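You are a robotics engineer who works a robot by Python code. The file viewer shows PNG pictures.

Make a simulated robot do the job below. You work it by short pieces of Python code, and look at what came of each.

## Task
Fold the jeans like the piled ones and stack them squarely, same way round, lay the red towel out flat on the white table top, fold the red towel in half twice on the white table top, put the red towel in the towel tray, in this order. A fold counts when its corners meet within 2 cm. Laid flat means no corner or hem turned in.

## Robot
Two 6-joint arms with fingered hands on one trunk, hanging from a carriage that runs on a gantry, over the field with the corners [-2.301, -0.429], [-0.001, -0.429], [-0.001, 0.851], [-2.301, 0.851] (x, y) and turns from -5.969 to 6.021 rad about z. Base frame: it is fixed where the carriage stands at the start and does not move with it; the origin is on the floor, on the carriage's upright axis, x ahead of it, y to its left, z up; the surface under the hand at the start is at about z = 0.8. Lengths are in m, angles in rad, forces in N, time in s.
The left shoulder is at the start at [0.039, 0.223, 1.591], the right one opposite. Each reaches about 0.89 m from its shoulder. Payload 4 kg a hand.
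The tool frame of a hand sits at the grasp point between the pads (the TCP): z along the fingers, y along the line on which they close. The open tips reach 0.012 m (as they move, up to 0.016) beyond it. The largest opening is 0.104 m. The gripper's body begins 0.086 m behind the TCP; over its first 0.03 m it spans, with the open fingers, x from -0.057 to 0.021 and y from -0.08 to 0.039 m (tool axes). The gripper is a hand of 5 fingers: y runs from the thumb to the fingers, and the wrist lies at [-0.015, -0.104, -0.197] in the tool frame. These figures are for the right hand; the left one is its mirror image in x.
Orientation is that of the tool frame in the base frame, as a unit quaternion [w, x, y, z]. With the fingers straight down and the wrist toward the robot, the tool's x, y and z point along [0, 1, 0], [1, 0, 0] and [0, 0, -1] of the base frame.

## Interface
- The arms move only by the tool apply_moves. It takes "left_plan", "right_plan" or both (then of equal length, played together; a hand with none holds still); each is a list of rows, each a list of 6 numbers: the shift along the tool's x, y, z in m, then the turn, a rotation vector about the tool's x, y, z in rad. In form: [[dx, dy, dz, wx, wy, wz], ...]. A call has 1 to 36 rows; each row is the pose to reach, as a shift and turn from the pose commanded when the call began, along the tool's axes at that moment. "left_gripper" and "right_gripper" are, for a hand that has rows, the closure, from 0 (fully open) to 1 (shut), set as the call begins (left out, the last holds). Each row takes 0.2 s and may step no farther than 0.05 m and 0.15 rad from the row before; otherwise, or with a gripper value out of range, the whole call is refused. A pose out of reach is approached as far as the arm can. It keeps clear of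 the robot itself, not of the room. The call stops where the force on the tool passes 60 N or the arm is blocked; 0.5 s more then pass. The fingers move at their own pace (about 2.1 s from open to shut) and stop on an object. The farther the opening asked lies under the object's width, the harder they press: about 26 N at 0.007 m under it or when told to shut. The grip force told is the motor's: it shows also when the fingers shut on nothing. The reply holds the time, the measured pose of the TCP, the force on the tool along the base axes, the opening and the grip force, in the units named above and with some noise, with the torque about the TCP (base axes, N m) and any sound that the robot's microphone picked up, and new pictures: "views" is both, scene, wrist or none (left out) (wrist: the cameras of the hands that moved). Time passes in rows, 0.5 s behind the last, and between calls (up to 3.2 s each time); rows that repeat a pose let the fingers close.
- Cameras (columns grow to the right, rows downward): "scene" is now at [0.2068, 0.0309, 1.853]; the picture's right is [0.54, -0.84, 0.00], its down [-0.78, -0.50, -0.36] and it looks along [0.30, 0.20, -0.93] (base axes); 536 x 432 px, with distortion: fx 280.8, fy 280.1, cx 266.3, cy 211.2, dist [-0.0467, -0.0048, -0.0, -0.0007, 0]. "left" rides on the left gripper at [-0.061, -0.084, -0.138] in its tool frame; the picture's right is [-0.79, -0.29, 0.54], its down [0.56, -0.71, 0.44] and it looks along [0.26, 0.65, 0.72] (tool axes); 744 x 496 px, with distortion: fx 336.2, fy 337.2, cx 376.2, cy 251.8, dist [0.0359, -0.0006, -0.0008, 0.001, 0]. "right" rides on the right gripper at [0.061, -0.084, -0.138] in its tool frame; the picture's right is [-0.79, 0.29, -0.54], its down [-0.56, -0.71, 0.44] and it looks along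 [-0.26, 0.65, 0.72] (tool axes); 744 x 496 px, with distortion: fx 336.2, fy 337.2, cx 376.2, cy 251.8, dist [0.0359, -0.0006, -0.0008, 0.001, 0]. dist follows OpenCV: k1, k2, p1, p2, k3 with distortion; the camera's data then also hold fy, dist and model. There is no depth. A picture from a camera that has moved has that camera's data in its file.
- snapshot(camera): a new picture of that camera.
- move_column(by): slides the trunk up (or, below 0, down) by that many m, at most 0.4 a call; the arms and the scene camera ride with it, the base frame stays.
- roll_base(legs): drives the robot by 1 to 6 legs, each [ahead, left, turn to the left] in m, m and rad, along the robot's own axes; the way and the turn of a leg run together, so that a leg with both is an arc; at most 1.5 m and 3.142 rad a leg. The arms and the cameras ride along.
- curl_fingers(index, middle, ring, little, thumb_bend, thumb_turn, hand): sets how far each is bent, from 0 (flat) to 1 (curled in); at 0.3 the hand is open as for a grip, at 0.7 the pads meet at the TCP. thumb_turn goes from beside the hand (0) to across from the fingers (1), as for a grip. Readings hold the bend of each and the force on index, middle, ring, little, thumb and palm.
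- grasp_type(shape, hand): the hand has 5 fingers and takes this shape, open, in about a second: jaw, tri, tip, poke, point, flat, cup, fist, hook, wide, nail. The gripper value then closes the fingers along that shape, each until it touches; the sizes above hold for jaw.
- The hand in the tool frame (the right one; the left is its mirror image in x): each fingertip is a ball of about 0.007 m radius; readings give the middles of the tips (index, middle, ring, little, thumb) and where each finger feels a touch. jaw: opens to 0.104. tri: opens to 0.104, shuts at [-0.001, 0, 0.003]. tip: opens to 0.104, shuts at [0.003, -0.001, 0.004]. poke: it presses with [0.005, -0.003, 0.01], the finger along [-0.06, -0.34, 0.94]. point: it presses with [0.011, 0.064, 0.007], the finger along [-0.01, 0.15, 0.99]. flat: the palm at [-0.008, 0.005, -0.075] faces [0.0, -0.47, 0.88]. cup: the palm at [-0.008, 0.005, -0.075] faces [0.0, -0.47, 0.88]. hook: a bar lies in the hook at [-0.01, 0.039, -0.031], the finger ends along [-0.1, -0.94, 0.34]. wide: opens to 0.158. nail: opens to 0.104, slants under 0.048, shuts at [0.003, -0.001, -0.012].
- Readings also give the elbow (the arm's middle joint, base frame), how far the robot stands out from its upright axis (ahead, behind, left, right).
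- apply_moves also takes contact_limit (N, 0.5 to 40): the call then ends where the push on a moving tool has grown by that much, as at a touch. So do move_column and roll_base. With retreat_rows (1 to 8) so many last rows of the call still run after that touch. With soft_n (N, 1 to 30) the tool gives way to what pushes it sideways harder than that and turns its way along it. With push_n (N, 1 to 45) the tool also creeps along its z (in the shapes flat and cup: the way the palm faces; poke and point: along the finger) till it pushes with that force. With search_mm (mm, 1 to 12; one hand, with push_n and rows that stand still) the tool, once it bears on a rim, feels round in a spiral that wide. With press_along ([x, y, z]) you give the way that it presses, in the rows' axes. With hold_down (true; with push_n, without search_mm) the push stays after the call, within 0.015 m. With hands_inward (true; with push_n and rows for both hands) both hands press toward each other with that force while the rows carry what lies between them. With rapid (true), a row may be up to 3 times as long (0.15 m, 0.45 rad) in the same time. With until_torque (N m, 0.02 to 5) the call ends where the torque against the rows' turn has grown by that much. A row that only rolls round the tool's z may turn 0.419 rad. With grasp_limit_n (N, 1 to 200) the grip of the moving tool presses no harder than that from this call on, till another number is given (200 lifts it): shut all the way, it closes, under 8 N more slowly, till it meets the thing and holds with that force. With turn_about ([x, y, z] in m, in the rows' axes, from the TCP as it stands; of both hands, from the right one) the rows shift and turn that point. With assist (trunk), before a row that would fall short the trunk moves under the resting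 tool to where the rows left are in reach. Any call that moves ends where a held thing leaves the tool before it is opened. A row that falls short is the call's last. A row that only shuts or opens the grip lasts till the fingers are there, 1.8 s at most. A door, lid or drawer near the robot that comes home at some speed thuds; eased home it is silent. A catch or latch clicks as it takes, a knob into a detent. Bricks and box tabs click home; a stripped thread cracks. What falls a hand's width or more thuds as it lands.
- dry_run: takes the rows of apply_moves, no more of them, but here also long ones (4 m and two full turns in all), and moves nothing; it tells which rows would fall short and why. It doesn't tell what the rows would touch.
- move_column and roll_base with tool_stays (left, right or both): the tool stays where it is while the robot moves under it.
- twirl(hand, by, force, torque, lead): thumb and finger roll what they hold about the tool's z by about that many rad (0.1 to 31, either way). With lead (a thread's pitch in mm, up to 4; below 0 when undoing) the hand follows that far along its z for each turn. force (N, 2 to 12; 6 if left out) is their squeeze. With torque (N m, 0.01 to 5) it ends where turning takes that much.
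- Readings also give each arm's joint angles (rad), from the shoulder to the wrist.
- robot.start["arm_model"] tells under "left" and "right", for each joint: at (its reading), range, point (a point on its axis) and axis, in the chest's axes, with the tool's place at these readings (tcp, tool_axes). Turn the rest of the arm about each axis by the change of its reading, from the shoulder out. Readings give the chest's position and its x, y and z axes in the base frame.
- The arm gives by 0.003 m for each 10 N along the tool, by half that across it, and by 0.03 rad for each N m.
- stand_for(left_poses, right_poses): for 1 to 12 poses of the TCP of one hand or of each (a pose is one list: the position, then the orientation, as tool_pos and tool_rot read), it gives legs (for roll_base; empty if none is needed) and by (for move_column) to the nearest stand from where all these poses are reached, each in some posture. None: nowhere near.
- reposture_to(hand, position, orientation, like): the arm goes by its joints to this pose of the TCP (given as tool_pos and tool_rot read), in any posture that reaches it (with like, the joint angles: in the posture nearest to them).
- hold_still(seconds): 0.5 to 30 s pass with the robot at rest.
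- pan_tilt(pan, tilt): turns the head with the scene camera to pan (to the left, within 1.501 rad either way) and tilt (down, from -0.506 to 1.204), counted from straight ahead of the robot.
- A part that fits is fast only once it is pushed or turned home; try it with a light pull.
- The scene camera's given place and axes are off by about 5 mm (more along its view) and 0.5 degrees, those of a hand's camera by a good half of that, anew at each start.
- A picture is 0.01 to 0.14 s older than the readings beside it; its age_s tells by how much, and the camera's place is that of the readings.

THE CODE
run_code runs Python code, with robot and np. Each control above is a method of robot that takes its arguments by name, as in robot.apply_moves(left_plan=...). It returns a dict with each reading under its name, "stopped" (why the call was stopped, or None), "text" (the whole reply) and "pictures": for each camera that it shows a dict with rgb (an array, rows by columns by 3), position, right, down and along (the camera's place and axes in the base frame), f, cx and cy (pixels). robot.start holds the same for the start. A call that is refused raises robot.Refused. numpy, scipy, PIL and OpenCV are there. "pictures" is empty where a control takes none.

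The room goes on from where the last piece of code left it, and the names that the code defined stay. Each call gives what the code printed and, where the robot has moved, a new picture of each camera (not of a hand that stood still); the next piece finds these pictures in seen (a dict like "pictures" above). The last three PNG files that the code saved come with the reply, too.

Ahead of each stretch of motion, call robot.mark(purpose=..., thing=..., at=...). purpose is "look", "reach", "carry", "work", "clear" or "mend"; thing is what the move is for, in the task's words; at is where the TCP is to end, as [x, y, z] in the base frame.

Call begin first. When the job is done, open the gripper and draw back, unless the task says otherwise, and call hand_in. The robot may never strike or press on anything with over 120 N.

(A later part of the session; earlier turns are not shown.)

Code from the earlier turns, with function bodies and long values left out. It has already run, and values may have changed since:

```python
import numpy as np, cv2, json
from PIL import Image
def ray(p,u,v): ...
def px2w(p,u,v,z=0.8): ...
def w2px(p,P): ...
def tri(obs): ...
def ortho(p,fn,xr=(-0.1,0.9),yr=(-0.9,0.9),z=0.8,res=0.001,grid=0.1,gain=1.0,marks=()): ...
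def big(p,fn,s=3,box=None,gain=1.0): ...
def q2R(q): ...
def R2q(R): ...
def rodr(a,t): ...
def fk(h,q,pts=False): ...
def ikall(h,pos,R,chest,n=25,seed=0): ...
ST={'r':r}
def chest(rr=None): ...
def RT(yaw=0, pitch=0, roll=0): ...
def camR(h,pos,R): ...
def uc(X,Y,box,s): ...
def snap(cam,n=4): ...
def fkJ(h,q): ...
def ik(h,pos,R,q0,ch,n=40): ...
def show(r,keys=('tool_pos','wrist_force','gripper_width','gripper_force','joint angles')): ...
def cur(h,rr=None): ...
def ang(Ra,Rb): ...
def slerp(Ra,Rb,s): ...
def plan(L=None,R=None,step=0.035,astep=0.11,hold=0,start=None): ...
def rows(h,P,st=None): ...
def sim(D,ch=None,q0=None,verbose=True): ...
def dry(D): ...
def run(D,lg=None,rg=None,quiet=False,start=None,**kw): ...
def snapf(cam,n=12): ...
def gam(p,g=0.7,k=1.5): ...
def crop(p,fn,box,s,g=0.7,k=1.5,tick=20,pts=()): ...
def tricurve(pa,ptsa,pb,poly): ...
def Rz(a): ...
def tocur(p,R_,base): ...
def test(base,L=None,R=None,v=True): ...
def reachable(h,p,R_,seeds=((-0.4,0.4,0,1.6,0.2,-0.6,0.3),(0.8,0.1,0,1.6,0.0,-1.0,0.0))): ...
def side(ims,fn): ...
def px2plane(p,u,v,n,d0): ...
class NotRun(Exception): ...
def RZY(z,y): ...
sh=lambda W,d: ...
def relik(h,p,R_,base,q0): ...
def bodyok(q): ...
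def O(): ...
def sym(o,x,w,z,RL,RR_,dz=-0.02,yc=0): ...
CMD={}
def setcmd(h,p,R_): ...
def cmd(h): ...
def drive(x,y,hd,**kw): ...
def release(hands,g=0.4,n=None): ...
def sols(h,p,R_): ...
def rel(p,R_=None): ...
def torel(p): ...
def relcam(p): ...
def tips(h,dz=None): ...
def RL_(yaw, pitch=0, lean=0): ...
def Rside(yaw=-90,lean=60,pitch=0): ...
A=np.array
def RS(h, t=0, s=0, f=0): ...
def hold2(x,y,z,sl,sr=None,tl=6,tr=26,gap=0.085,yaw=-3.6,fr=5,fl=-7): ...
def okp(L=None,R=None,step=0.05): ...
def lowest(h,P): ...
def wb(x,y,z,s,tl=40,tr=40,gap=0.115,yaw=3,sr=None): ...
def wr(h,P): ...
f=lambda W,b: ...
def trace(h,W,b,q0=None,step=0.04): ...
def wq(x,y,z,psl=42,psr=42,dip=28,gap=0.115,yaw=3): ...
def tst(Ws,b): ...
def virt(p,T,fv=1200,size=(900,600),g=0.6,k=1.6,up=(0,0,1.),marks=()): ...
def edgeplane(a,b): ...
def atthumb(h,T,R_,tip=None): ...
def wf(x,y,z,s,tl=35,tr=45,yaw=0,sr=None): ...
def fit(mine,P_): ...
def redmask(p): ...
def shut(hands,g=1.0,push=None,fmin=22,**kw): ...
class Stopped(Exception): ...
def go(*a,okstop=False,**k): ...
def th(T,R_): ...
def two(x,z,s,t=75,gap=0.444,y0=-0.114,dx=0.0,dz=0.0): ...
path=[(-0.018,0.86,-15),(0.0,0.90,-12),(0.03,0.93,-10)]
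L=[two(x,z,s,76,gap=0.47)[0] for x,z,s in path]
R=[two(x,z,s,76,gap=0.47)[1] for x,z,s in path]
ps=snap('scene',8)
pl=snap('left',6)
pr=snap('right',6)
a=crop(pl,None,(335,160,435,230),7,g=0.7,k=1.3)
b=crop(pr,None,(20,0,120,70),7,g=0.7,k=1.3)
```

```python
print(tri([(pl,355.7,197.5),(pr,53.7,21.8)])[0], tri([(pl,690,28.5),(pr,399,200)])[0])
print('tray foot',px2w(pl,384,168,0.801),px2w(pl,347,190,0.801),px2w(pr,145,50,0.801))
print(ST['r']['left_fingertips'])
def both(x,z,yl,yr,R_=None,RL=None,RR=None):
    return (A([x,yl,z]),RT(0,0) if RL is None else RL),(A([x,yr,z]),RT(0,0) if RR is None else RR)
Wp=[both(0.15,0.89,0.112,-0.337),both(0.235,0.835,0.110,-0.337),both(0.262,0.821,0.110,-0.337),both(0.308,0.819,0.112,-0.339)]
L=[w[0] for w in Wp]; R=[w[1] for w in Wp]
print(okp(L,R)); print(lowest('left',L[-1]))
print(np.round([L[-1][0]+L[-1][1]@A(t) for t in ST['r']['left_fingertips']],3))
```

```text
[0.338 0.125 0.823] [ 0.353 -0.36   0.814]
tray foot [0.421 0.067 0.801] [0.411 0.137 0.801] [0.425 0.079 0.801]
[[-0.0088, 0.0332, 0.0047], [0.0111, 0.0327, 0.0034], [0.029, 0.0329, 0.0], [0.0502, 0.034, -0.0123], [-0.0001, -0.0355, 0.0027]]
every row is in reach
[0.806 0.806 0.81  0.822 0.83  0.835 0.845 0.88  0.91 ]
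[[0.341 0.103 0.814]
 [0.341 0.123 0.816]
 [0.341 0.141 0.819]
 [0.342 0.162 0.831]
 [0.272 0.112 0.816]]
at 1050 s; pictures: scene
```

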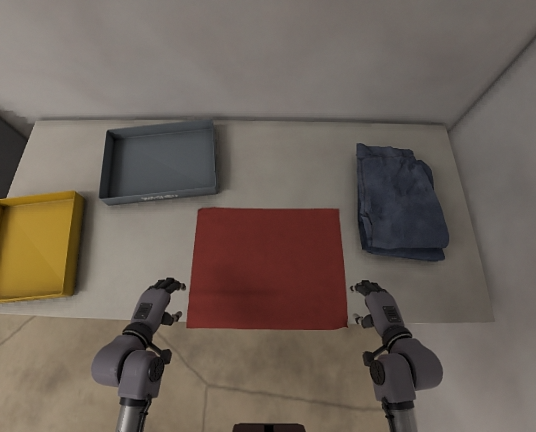

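```python
robot.mark(purpose='work',thing='red towel (smooth far corners)',at=[0.310,0.110,0.819])
Wp=[both(0.15,0.89,0.112,-0.337),both(0.235,0.835,0.108,-0.337),both(0.262,0.823,0.107,-0.337),both(0.286,0.821,0.108,-0.338),both(0.310,0.821,0.110,-0.340)]
L=[w[0] for w in Wp]; R=[w[1] for w in Wp]
r=go(L,R,step=0.03,hold=1)
ps=snap('scene'); pl=snap('left'); pr=snap('right')
side([Image.fromarray(gam(pl,0.7,1.3)['rgb']),Image.fromarray(gam(pr,0.7,1.3)['rgb'])],'h.png')
a=crop(ps,None,(160,170,250,250),8,g=0.7,k=1.3,tick=10)
b=crop(ps,None,(300,170,390,250),8,g=0.7,k=1.3,tick=10)
side([a,b],'b.png')
```

```text
t 1053.3 stopped None base [-0.2183, -0.114, 0.005] chest z 1.4479
  left [[0.3096, 0.112, 0.8212], [0.2, 0.9, 0.7], 0.0526, 0.0, [0.182, -0.098, 0.0, 1.154, -0.133, -0.691, 0.056]]
  right [[0.3118, -0.3408, 0.823], [-0.4, 0.5, -0.9], 0.0516, 0.1, [0.182, -0.08, 0.0, 1.164, -0.113, -0.702, 0.051]]
  > left joints allow a turn about the tool's z of: [1.396, -0.698]
  > right joints allow a turn about the tool's z of: [1.571, -1.396]
  > stops so far: 1, the hardest at 94 N
at 1053 s; pictures: scene, right, left, h.png, b.png
```

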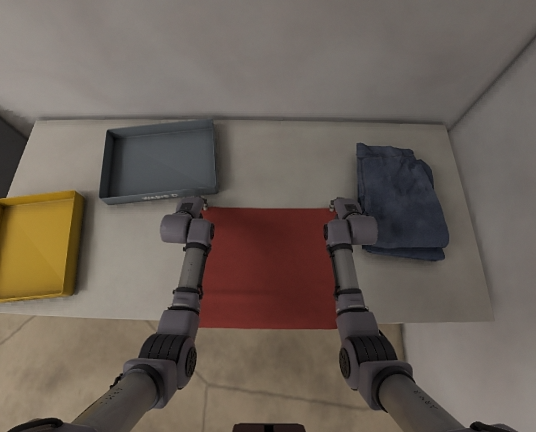

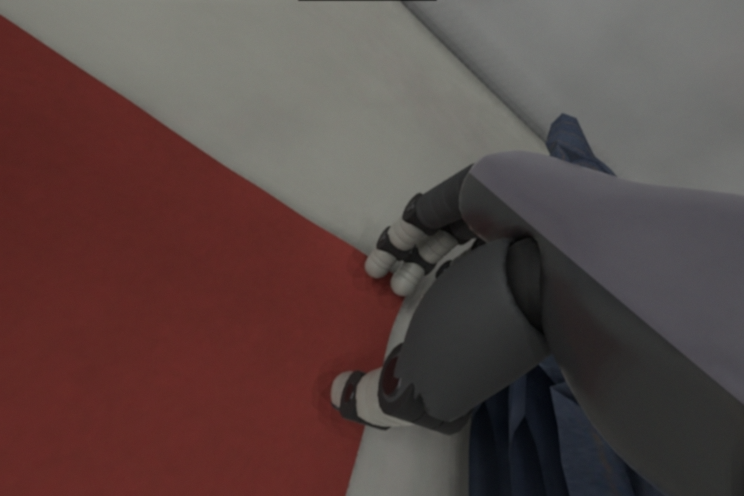

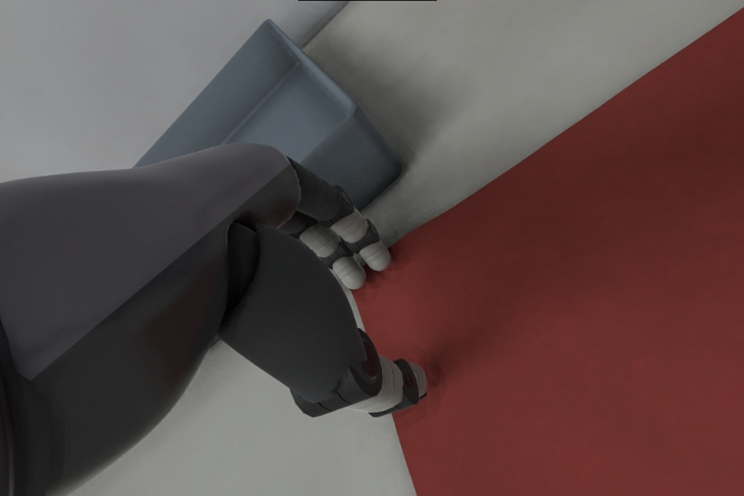

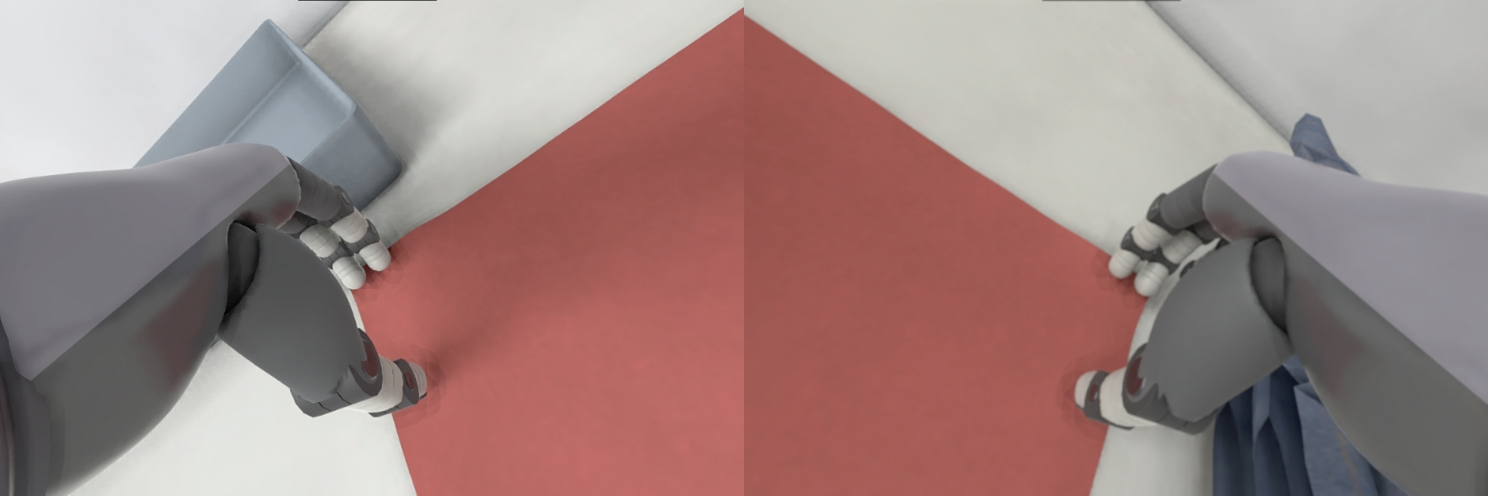

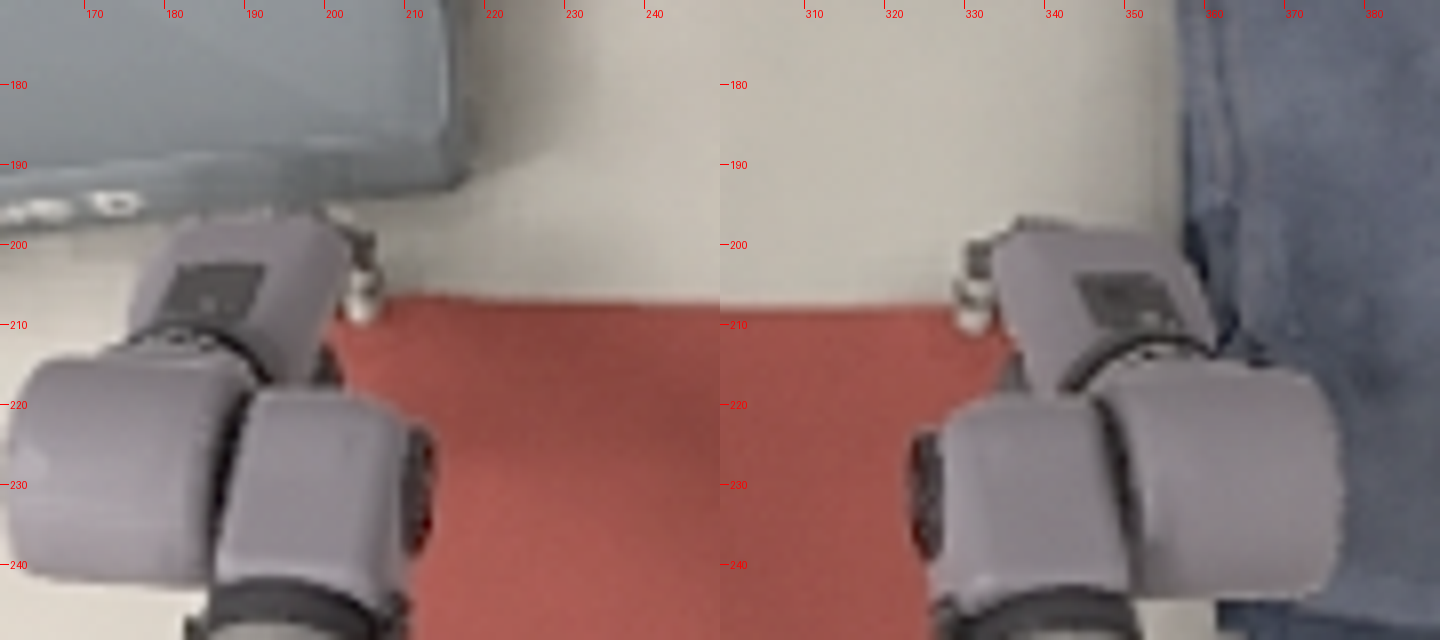

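```python
for z in (0.85,0.87,0.89): print(z,px2w(ps,200,196,z))
print('tray foot',px2w(ps,200,194.7,0.801),px2w(ps,180,196.5,0.801),'rim',px2w(ps,200,187.5,0.85),px2w(ps,180,190,0.85))
print('hand cam foot',px2w(pl,402,172,0.801),px2w(pl,365,207,0.801),'rim',px2w(pl,354,112,0.85),px2w(pl,300,162,0.85))
print(np.round(tips('left'),3))
```

```text
0.85 [0.383 0.113 0.85 ]
0.87 [0.374 0.108 0.87 ]
0.89 [0.365 0.103 0.89 ]
tray foot [0.41  0.126 0.801] [0.403 0.197 0.801] rim [0.415 0.116 0.85 ] [0.406 0.184 0.85 ]
hand cam foot [0.416 0.067 0.801] [0.41  0.103 0.801] rim [0.433 0.069 0.85 ] [0.429 0.117 0.85 ]
[[0.343 0.103 0.817]
 [0.342 0.123 0.818]
 [0.342 0.141 0.821]
 [0.344 0.162 0.834]
 [0.274 0.112 0.818]]
at 1053 s; pictures: none, as the robot has not moved
```

```python
w=both(0.311,0.8145,0.110,-0.340)
r=go([w[0]],[w[1]],step=0.01,hold=3,push_n=4)
Wp=[both(0.311,0.828,0.110,-0.340),both(0.283,0.828,0.098,-0.328),both(0.281,0.816,0.098,-0.328)]
r=go([w[0] for w in Wp],[w[1] for w in Wp],step=0.03)
pl=snap('left'); pr=snap('right')
side([Image.fromarray(gam(pl,0.7,1.3)['rgb']),Image.fromarray(gam(pr,0.7,1.3)['rgb'])],'h.png')
```

```text
t 1054.6 stopped None base [-0.2184, -0.114, 0.005] chest z 1.448
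  left [[0.3124, 0.1112, 0.8119], [-1.1, -0.4, 4.0], 0.0519, 0.1, [0.197, -0.096, 0.0, 1.101, -0.136, -0.651, 0.065]]
  right [[0.3146, -0.3396, 0.8127], [-0.6, 1.2, 7.5], 0.0521, 0.0, [0.199, -0.079, 0.0, 1.105, -0.117, -0.656, 0.059]]
  > left joints allow a turn about the tool's z of: [1.222, -1.396]
  > right joints allow a turn about the tool's z of: [1.396, -1.222]
  > stops so far: 1, the hardest at 94 N
t 1055.5 stopped None base [-0.2183, -0.1141, 0.005] chest z 1.4479
  left [[0.2795, 0.0973, 0.8153], [0.7, 0.2, 0.1], 0.0526, 0.2, [0.096, -0.133, 0.0, 1.239, -0.173, -0.696, 0.063]]
  right [[0.2798, -0.329, 0.8148], [0.5, 1.2, -0.5], 0.0524, 0.1, [0.086, -0.11, 0.0, 1.246, -0.148, -0.688, 0.058]]
  > left joints allow a turn about the tool's z of: [1.571, -0.349]
  > right joints allow a turn about the tool's z of: [0.524, -1.571]
  > stops so far: 1, the hardest at 94 N
at 1055 s; pictures: scene, right, left, h.png
```

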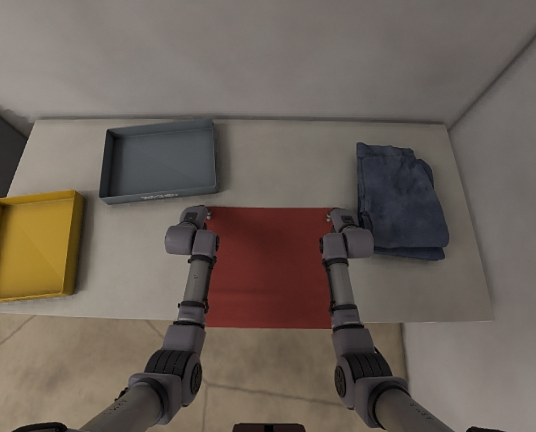

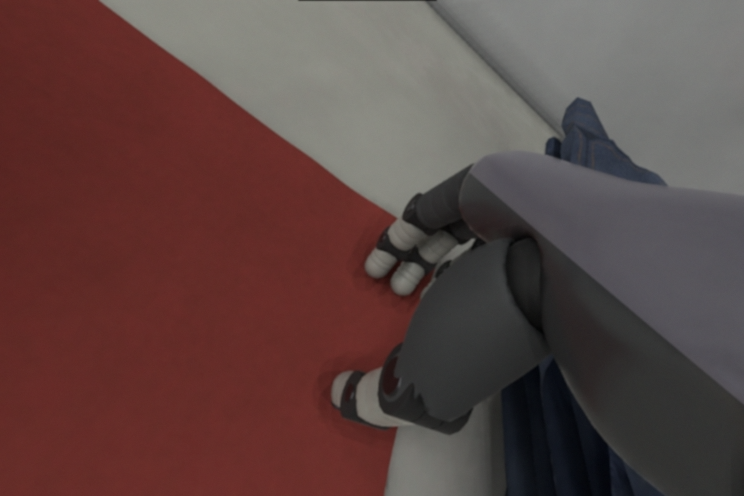

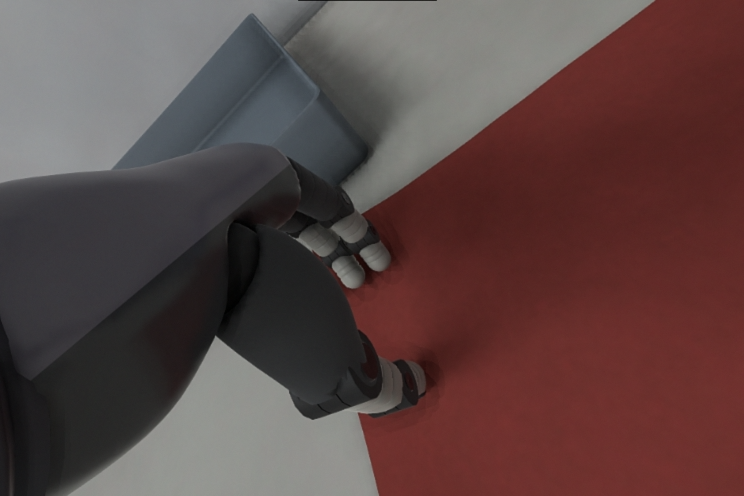

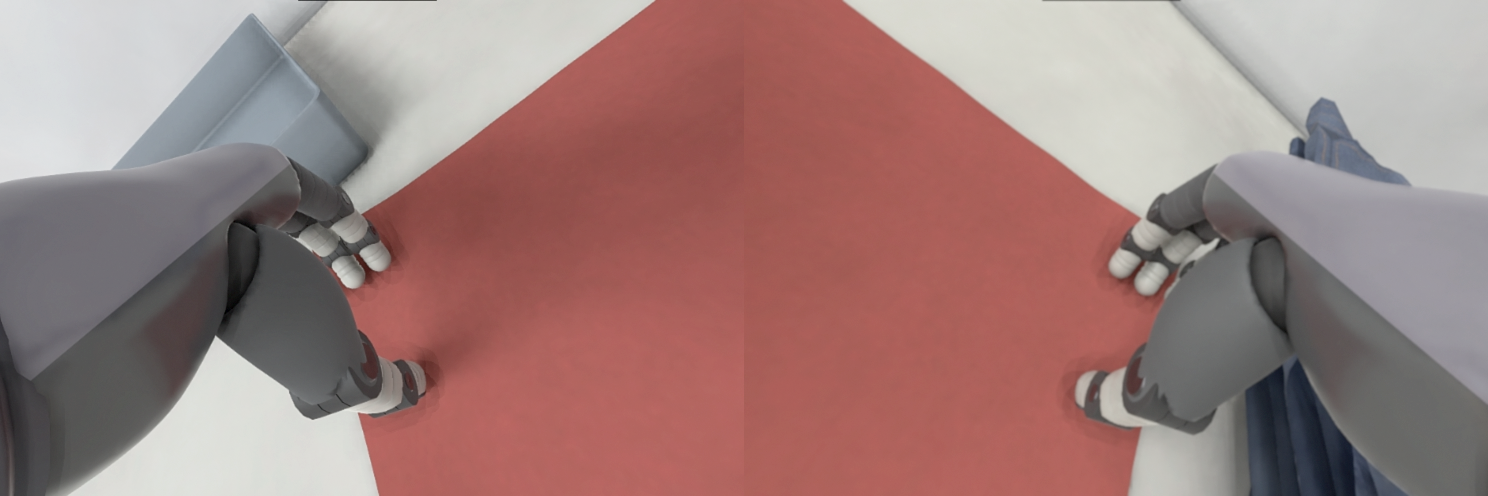

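```python
robot.mark(purpose='work',thing='red towel (draw wholly onto the top)',at=[0.304,0.098,0.813])
Wp=[both(0.281,0.8135,0.098,-0.328)]
r=go([w[0] for w in Wp],[w[1] for w in Wp],step=0.01,hold=2,push_n=4)
pL,_=cmd('left'); pR,_=cmd('right'); print(pL,pR)
r=go([(A(pL)+[0.023,0,0],RT(0,0))],[(A(pR)+[0.023,0,0],RT(0,0))],step=0.006,hold=1,push_n=4)
ps=snap('scene')
ortho(gam(ps,0.6,1.5),'o.png',(-0.1,0.6),(-0.5,0.3),0.803,0.0008,0.05)
```

```text
t 1056.7 stopped None base [-0.2183, -0.1141, 0.005] chest z 1.4479
  left [[0.2807, 0.0977, 0.812], [-0.7, -0.5, 5.2], 0.0519, 0.1, [0.099, -0.131, 0.0, 1.222, -0.173, -0.677, 0.065]]
  right [[0.2811, -0.3293, 0.812], [0.3, 0.4, 3.5], 0.0518, 0.1, [0.089, -0.112, 0.0, 1.237, -0.159, -0.684, 0.072]]
  > left joints allow a turn about the tool's z of: [1.571, -0.349]
  > right joints allow a turn about the tool's z of: [0.524, -1.571]
  > stops so far: 1, the hardest at 94 N
[0.281 0.098 0.812] [ 0.281 -0.329  0.812]
t 1058.2 stopped None base [-0.2183, -0.1141, 0.005] chest z 1.4478
  left [[0.3033, 0.0979, 0.8131], [-1.3, -0.4, 3.2], 0.0518, 0.0, [0.171, -0.126, 0.0, 1.134, -0.18, -0.667, 0.08]]
  right [[0.304, -0.3284, 0.8136], [-0.4, -0.6, 2.6], 0.0523, 0.0, [0.161, -0.105, 0.0, 1.148, -0.154, -0.665, 0.072]]
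  > left joints allow a turn about the tool's z of: [1.396, -0.524]
  > right joints allow a turn about the tool's z of: [0.698, -1.396]
  > stops so far: 1, the hardest at 94 N
at 1058 s; pictures: scene, right, left, o.png
```

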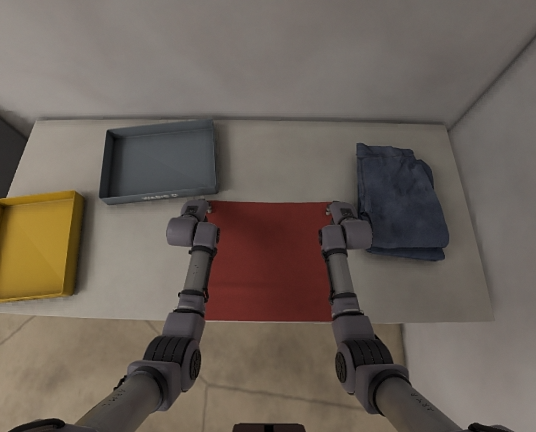

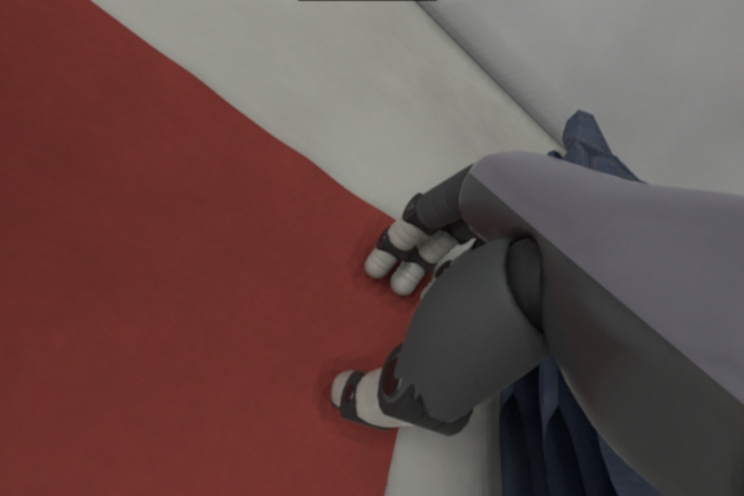

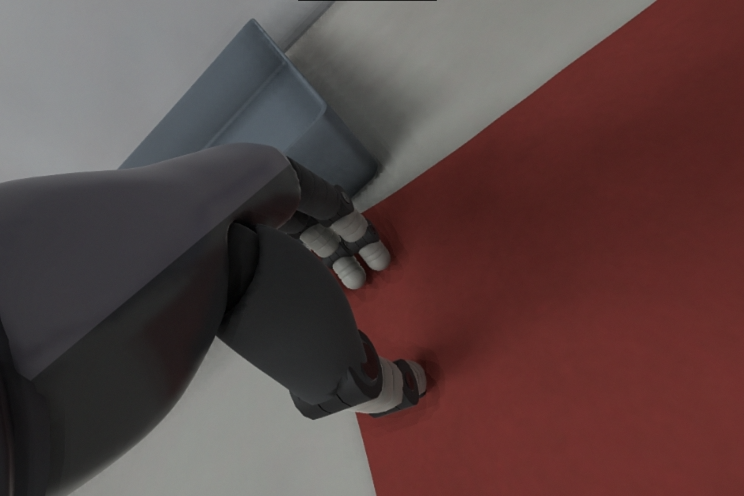

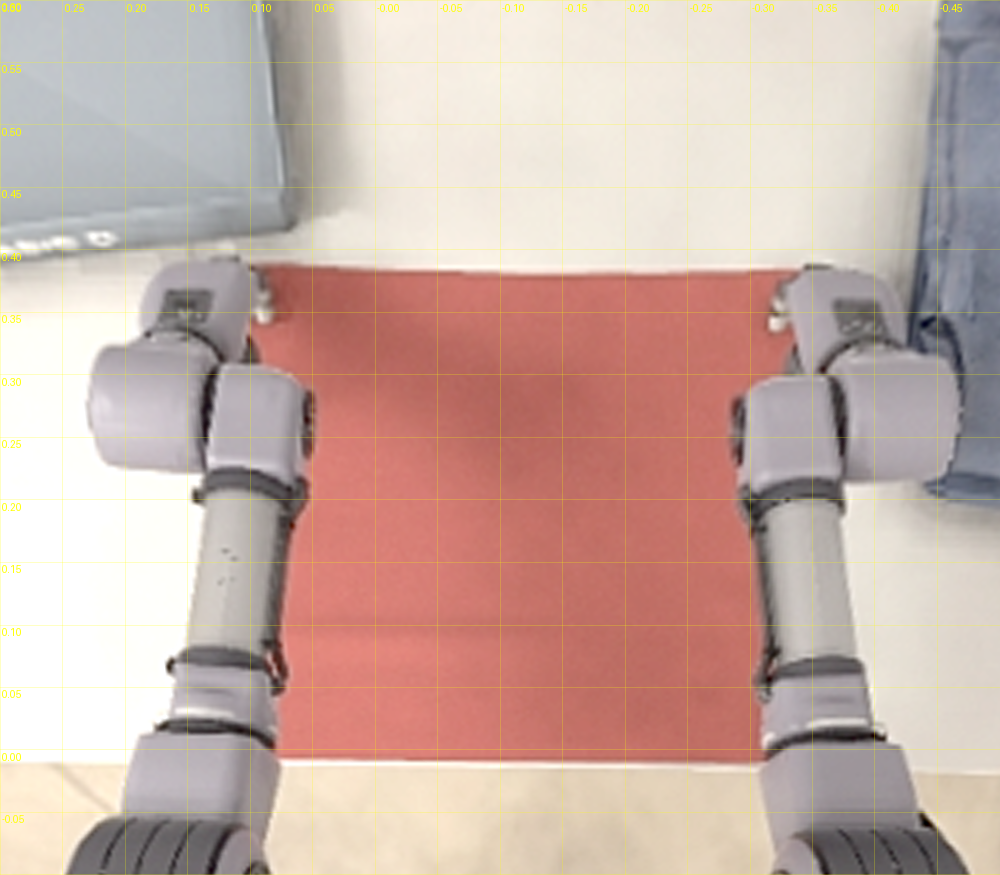

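```python
robot.mark(purpose='clear',thing='red towel',at=[-0.02,0.12,0.90])
Wp=[both(0.303,0.84,0.098,-0.328),both(0.26,0.89,0.11,-0.338,RL=RT(0,8),RR=RT(0,8)),both(0.20,0.90,0.12,-0.348,RL=RT(0,15),RR=RT(0,15))]
r=go([w[0] for w in Wp],[w[1] for w in Wp],step=0.035)
r=drive(-0.44,-0.114,0.005); CMD.clear(); show(r)
ps=snap('scene',6); pl=snap('left'); pr=snap('right')
side([Image.fromarray(gam(pl,0.7,1.3)['rgb']),Image.fromarray(gam(pr,0.7,1.3)['rgb'])],'h.png')
ortho(gam(ps,0.6,1.5),'o.png',(-0.1,0.6),(-0.5,0.3),0.803,0.0008,0.05)
```

```text
t 1059.9 stopped None base [-0.2182, -0.114, 0.005] chest z 1.4479
  left [[0.1997, 0.12, 0.8987], [0.0, -0.5, -0.1], 0.0519, 0.1, [-0.307, -0.136, 0.0, 1.824, -0.084, -0.613, -0.063]]
  right [[0.1994, -0.3481, 0.8982], [0.3, 0.5, 0.5], 0.0525, 0.0, [-0.309, -0.115, 0.0, 1.82, -0.086, -0.613, -0.031]]
  > left joints allow a turn about the tool's z of: [2.618, -0.175]
  > right joints allow a turn about the tool's z of: [0.175, -2.618]
  > stops so far: 1, the hardest at 94 N
t 1061.9 stopped None base [-0.4418, -0.1109, 0.002] chest z 1.448
  left [[-0.0227, 0.1205, 0.9001], [0.1, -0.3, 0.6], 0.0519, 0.1, [-0.305, -0.136, 0.0, 1.822, -0.086, -0.614, -0.063]]
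  right [[-0.0233, -0.3476, 0.8983], [0.3, 0.7, 0.8], 0.0525, 0.0, [-0.311, -0.113, 0.0, 1.82, -0.086, -0.609, -0.031]]
  > stops so far: 1, the hardest at 94 N
at 1062 s; pictures: scene, right, left, h.png, o.png
```

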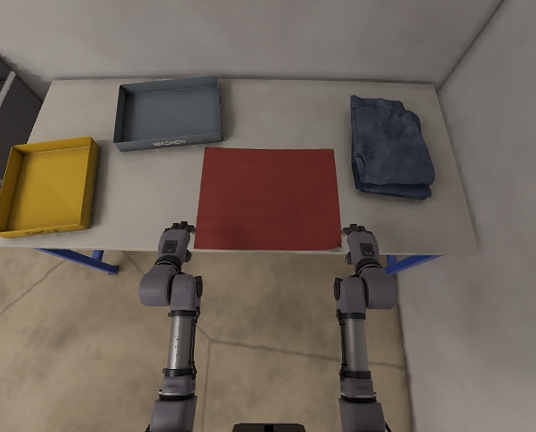

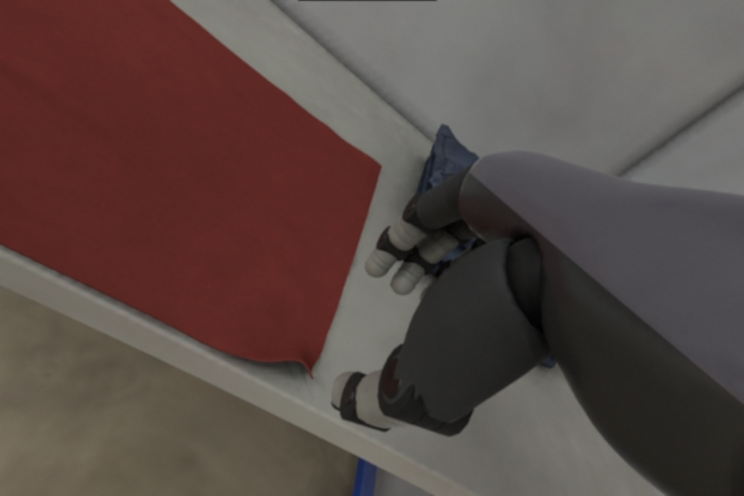

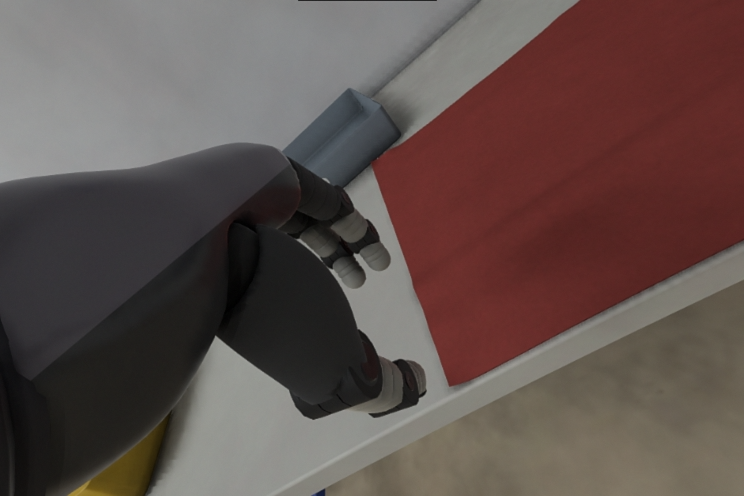

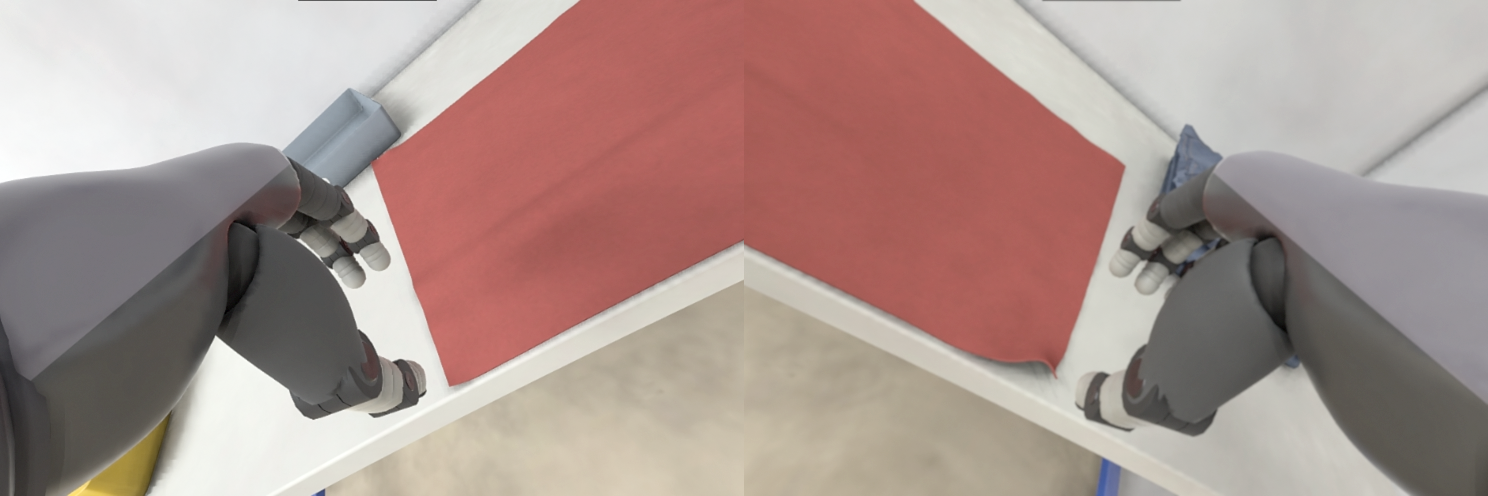

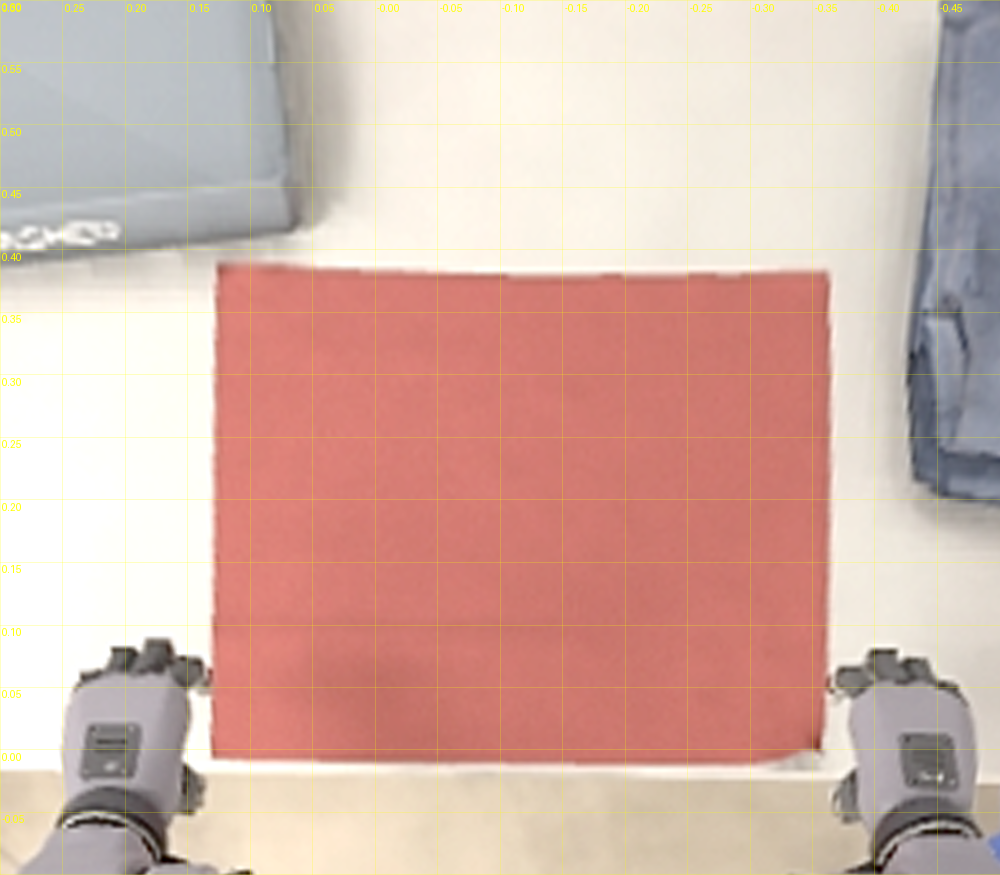

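```python
pr=snap('right',8); pl=snap('left',8); ps=snap('scene',8)
a=crop(pr,None,(190,310,340,410),6,g=0.6,k=1.4)
b=crop(ps,None,(310,225,355,262),16,g=0.7,k=1.3,tick=10)
side([a,b],'a.png')
print('L corner',px2w(pl,450,385,0.803),'far',px2w(pl,373,163,0.803))
print('R corner',px2w(pr,312,378,0.803),'far',px2w(pr,380,166,0.803))
print('table edge',px2w(pl,470,388,0.801),px2w(pl,300,482,0.801),px2w(pl,740,248,0.801),px2w(pr,300,400,0.801),px2w(pr,10,255,0.801))
side([ortho(gam(pl,0.8,1.3),None,(-0.06,0.14),(-0.05,0.2),0.801,0.0004,0.02),ortho(gam(pr,0.8,1.3),None,(-0.06,0.14),(-0.42,-0.17),0.801,0.0004,0.02)],'c.png')
```

```text
L corner [-0.013  0.13   0.803] far [0.4   0.127 0.803]
R corner [-0.002 -0.362  0.803] far [ 0.393 -0.358  0.803]
table edge [-0.02   0.118  0.801] [-0.022  0.271  0.801] [-0.018 -0.044  0.801] [-0.019 -0.36   0.801] [-0.02  -0.186  0.801]
at 1062 s; pictures: a.png, c.png
```

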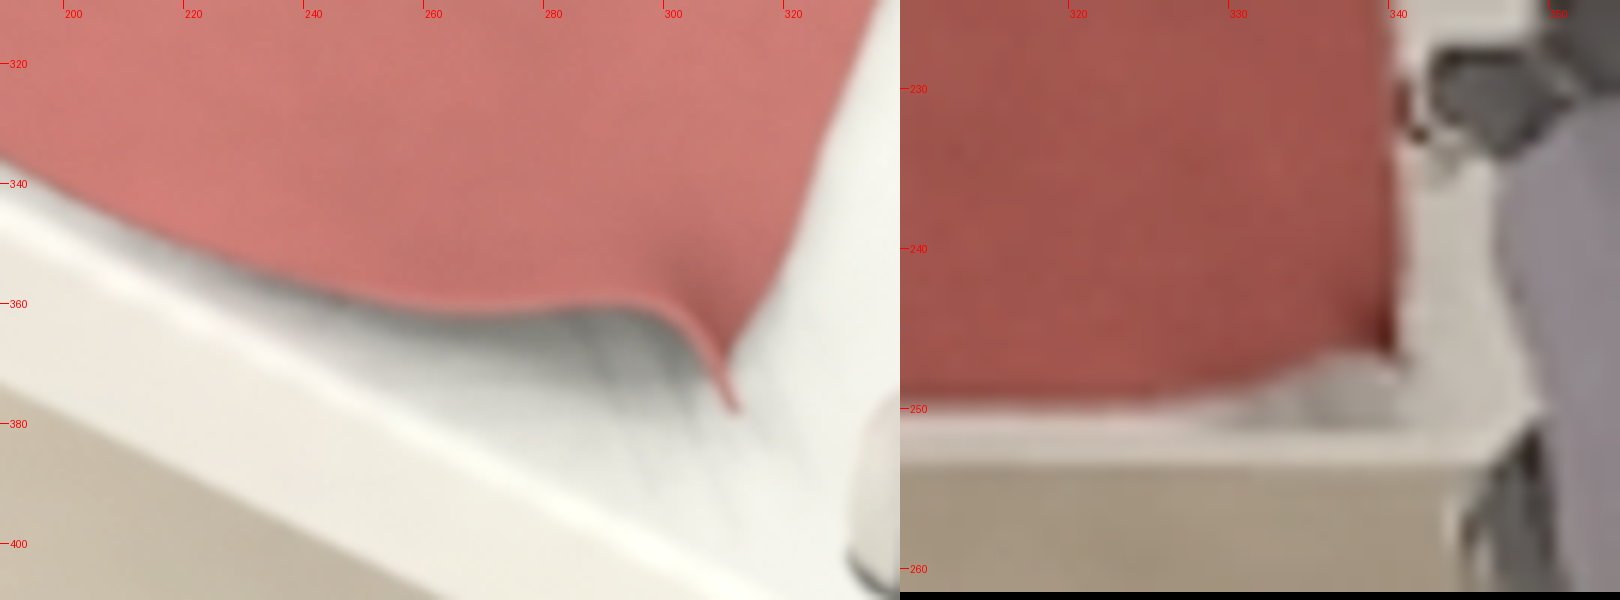

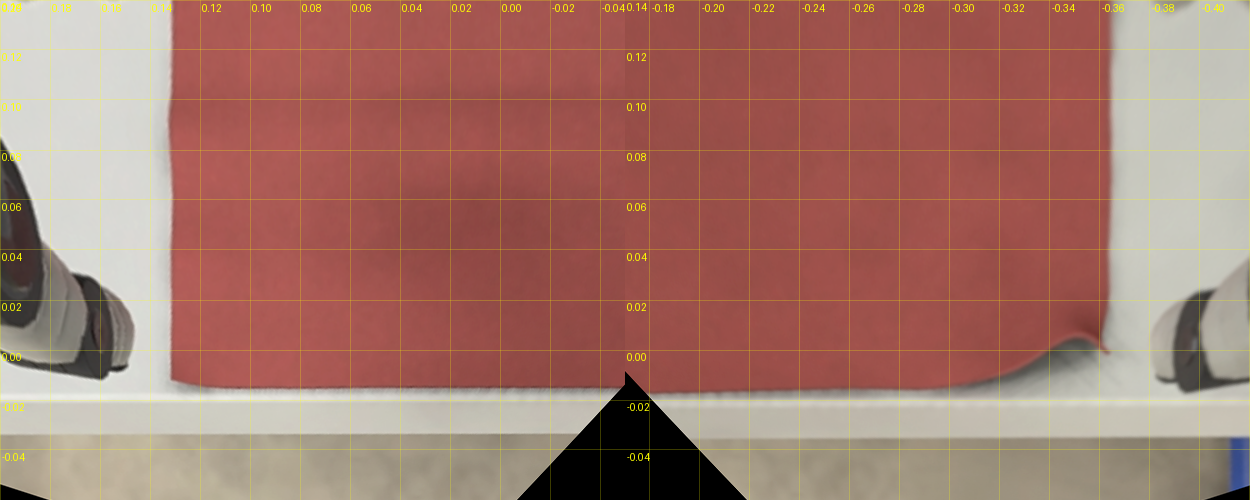

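```python
def attip(h,T,R_,i=1):
    t=A(ST['r'][h+'_fingertips'][i]); return (A(T,float)-R_@t,R_)
Rr=RT(0,15)
W=[attip('right',(0.026,-0.352,0.86),Rr),attip('right',(0.024,-0.352,0.820),Rr),attip('right',(0.008,-0.352,0.816),Rr),attip('right',(-0.005,-0.352,0.813),Rr)]
for w in W: print(np.round(w[0],3),np.round([w[0]+Rr@A(t) for t in ST['r']['right_fingertips']],3).tolist())
print(okp(None,W))
robot.mark(purpose='work',thing='red towel (smooth near-right corner)',at=[float(v) for v in W[-1][0]])
r=go(None,W,step=0.02)
r=go(None,[attip('right',(-0.005,-0.352,0.8105),Rr)],step=0.01,hold=4,push_n=4,press_along=list(Rr.T@[0,0,-1]))
r=go(None,[attip('right',(0.0,-0.350,0.835),Rr),attip('right',(0.022,-0.335,0.86),Rr)],step=0.03,hold=3)
pr=snap('right',6); ps=snap('scene',6)
a=crop(pr,None,(150,250,420,450),3.5,g=0.6,k=1.4)
b=crop(ps,None,(310,225,355,262),16,g=0.7,k=1.3,tick=10)
side([a,b],'a.png')
```

```text
[-0.007 -0.342  0.856] [[0.027, -0.333, 0.86], [0.026, -0.352, 0.86], [0.025, -0.371, 0.864], [0.022, -0.392, 0.876], [-0.04, -0.342, 0.844]]
[-0.009 -0.342  0.816] [[0.025, -0.333, 0.82], [0.024, -0.352, 0.82], [0.023, -0.371, 0.824], [0.02, -0.392, 0.836], [-0.042, -0.342, 0.804]]
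[-0.025 -0.342  0.812] [[0.009, -0.333, 0.816], [0.008, -0.352, 0.816], [0.007, -0.371, 0.82], [0.004, -0.392, 0.832], [-0.058, -0.342, 0.8]]
[-0.038 -0.342  0.809] [[-0.004, -0.333, 0.813], [-0.005, -0.352, 0.813], [-0.006, -0.371, 0.817], [-0.009, -0.392, 0.829], [-0.071, -0.342, 0.797]]
every row is in reach
t 1063.7 stopped None base [-0.4423, -0.1109, 0.002] chest z 1.448
  left [[-0.0229, 0.1205, 0.9002], [0.6, -0.5, -0.6], 0.0519, 0.0, [-0.305, -0.136, 0.0, 1.822, -0.086, -0.614, -0.063]]
  right [[-0.0355, -0.3416, 0.809], [-0.9, 0.1, 0.3], 0.0525, 0.1, [-0.278, -0.096, 0.0, 1.478, -0.131, -0.293, 0.037]]
  > right joints allow a turn about the tool's z of: [0.0, 0.0]
  > stops so far: 1, the hardest at 94 N
t 1064.9 stopped None base [-0.444, -0.1107, 0.007] chest z 1.448
  left [[-0.0229, 0.1204, 0.9], [-0.2, -0.4, 1.0], 0.0519, 0.0, [-0.305, -0.138, 0.0, 1.822, -0.086, -0.613, -0.063]]
  right [[-0.0367, -0.3418, 0.8025], [-0.7, 0.0, 6.1], 0.0527, 0.0, [-0.271, -0.094, 0.0, 1.445, -0.147, -0.262, 0.052]]
  > right joints allow a turn about the tool's z of: [0.0, 0.0]
  > stops so far: 1, the hardest at 94 N
t 1066.2 stopped None base [-0.444, -0.1107, 0.007] chest z 1.448
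  left [[-0.023, 0.1205, 0.9002], [0.1, 0.2, -0.6], 0.0519, 0.0, [-0.305, -0.138, 0.0, 1.822, -0.086, -0.614, -0.063]]
  right [[-0.01, -0.3271, 0.8542], [0.0, 0.8, -0.6], 0.0514, 0.2, [-0.251, -0.152, 0.0, 1.616, -0.147, -0.459, 0.003]]
  > right joints allow a turn about the tool's z of: [0.0, -2.967]
  > stops so far: 1, the hardest at 94 N
at 1066 s; pictures: scene, right, a.png
```

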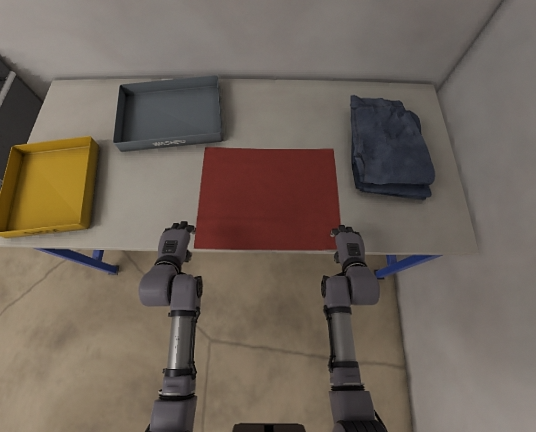

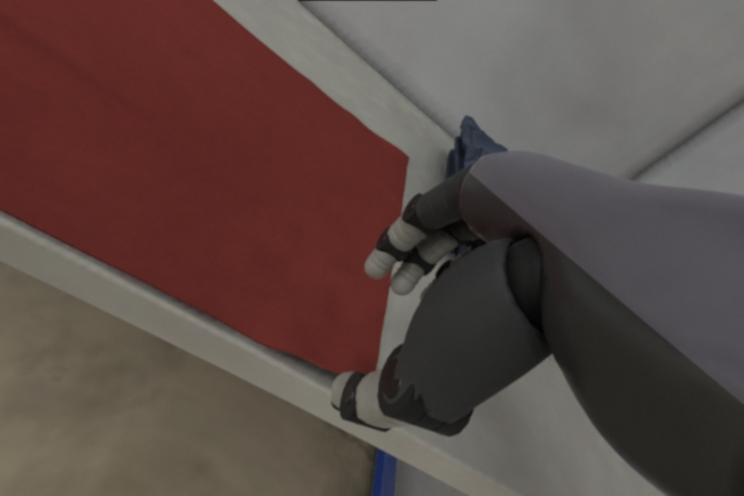

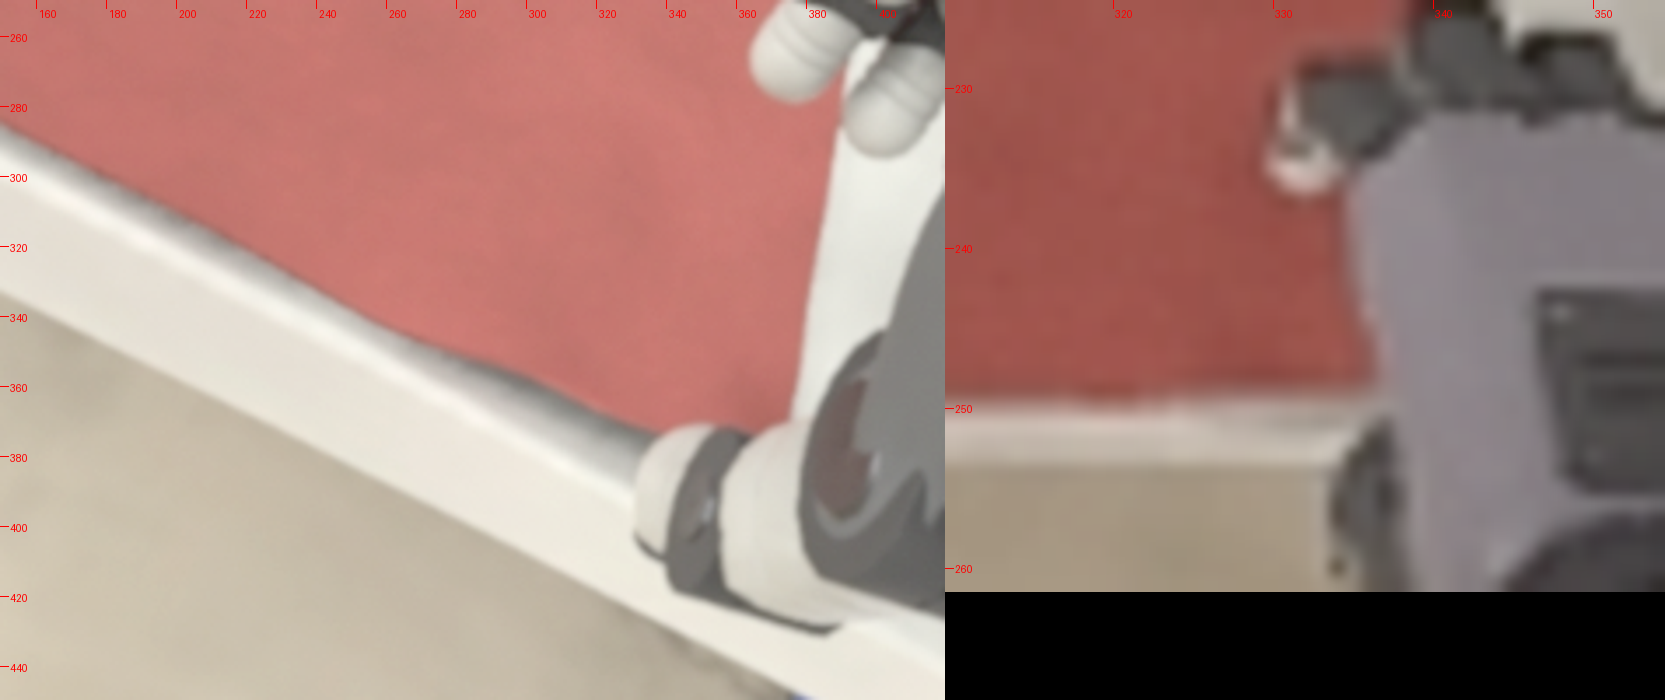

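```python
r=robot.hold_still(seconds=1.5); ST['r']=r
RLd,RRd=RT(-6,15),RT(6,15)
def pair(x,z,RL,RR,yl=0.107,yr=-0.339): return (A([x,yl,z]),RL),(A([x,yr,z]),RR)
Wp=[pair(-0.007,0.835,RLd,RRd),pair(-0.007,0.807,RLd,RRd)]
print(okp([w[0] for w in Wp],[w[1] for w in Wp]))
for w in (pair(-0.031,0.803,RLd,RRd),pair(-0.024,0.805,RT(-6,30),RT(6,30)),pair(-0.06,0.83,RT(-6,15),RT(6,15)),pair(-0.06,0.835,RS('left',76,-15),RS('right',76,-15))):
    print(okp([w[0]],[w[1]])[:200])
```

```text
every row is in reach
every row is in reach
every row is in reach
every row is in reach
every row is in reach
at 1068 s; pictures: scene
```

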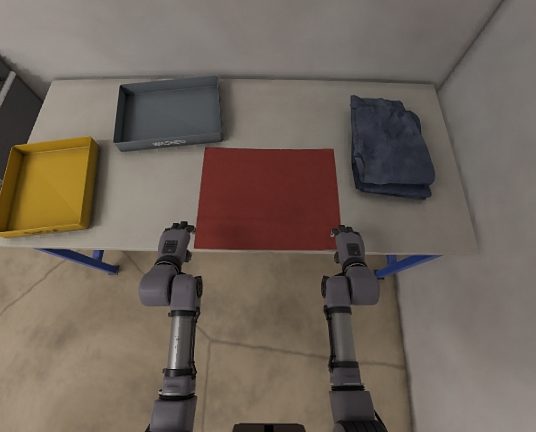

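```python
robot.mark(purpose='reach',thing='red towel (near corners)',at=[-0.031,0.107,0.803])
Wp=[pair(-0.007,0.835,RLd,RRd),pair(-0.007,0.806,RLd,RRd)]
r=go([w[0] for w in Wp],[w[1] for w in Wp],step=0.03)
pa=list(RT(0,15).T@[0,0,-1])
w=pair(-0.007,0.8035,RLd,RRd)
r=go([w[0]],[w[1]],step=0.01,hold=2,push_n=4,press_along=pa)
pL,_=cmd('left'); pR,_=cmd('right'); print(pL,pR)
r=go([(A(pL)+[-0.024,0,0],RLd)],[(A(pR)+[-0.024,0,0],RRd)],step=0.006,hold=1,push_n=4,press_along=pa)
ps=snap('scene'); pl=snap('left'); pr=snap('right')
side([Image.fromarray(gam(pl,0.7,1.3)['rgb']),Image.fromarray(gam(pr,0.7,1.3)['rgb'])],'h.png')
side([ortho(gam(pl,0.8,1.3),None,(-0.08,0.12),(-0.05,0.2),0.802,0.0004,0.02),ortho(gam(pr,0.8,1.3),None,(-0.08,0.12),(-0.42,-0.17),0.802,0.0004,0.02)],'c.png')
```

```text
t 1069.7 stopped None base [-0.444, -0.1107, 0.007] chest z 1.448
  left [[-0.006, 0.107, 0.8055], [0.0, 0.3, 0.5], 0.0519, 0.0, [-0.182, -0.091, 0.0, 1.436, 0.11, -0.36, -0.253]]
  right [[-0.006, -0.3393, 0.8048], [0.0, -0.8, 0.1], 0.0514, 0.1, [-0.188, -0.061, 0.0, 1.447, 0.138, -0.363, -0.243]]
  > left joints allow a turn about the tool's z of: [2.967, 0.0]
  > right joints allow a turn about the tool's z of: [0.0, -2.967]
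  > stops so far: 1, the hardest at 94 N
t 1070.8 stopped None base [-0.444, -0.1107, 0.007] chest z 1.448
  left [[-0.0053, 0.1067, 0.8033], [-0.9, -0.7, 4.8], 0.052, 0.0, [-0.178, -0.091, 0.0, 1.424, 0.113, -0.344, -0.258]]
  right [[-0.0052, -0.3372, 0.8046], [-0.6, -0.1, 3.2], 0.0516, 0.1, [-0.185, -0.061, 0.0, 1.436, 0.143, -0.347, -0.248]]
  > left joints allow a turn about the tool's z of: [2.967, 0.0]
  > right joints allow a turn about the tool's z of: [0.0, -2.967]
  > stops so far: 1, the hardest at 94 N
[-0.005  0.107  0.803] [-0.005 -0.337  0.805]
t 1072.2 stopped None base [-0.444, -0.1107, 0.007] chest z 1.448
  left [[-0.0276, 0.1069, 0.8044], [0.8, 0.2, 3.7], 0.0523, 0.0, [-0.243, -0.091, 0.0, 1.485, 0.145, -0.344, -0.283]]
  right [[-0.0272, -0.3393, 0.8036], [1.3, 0.1, 4.5], 0.0521, 0.2, [-0.246, -0.061, 0.0, 1.489, 0.155, -0.34, -0.264]]
  > left joints allow a turn about the tool's z of: [2.793, 0.0]
  > right joints allow a turn about the tool's z of: [0.0, -2.793]
  > stops so far: 1, the hardest at 94 N
at 1072 s; pictures: scene, right, left, h.png, c.png
```

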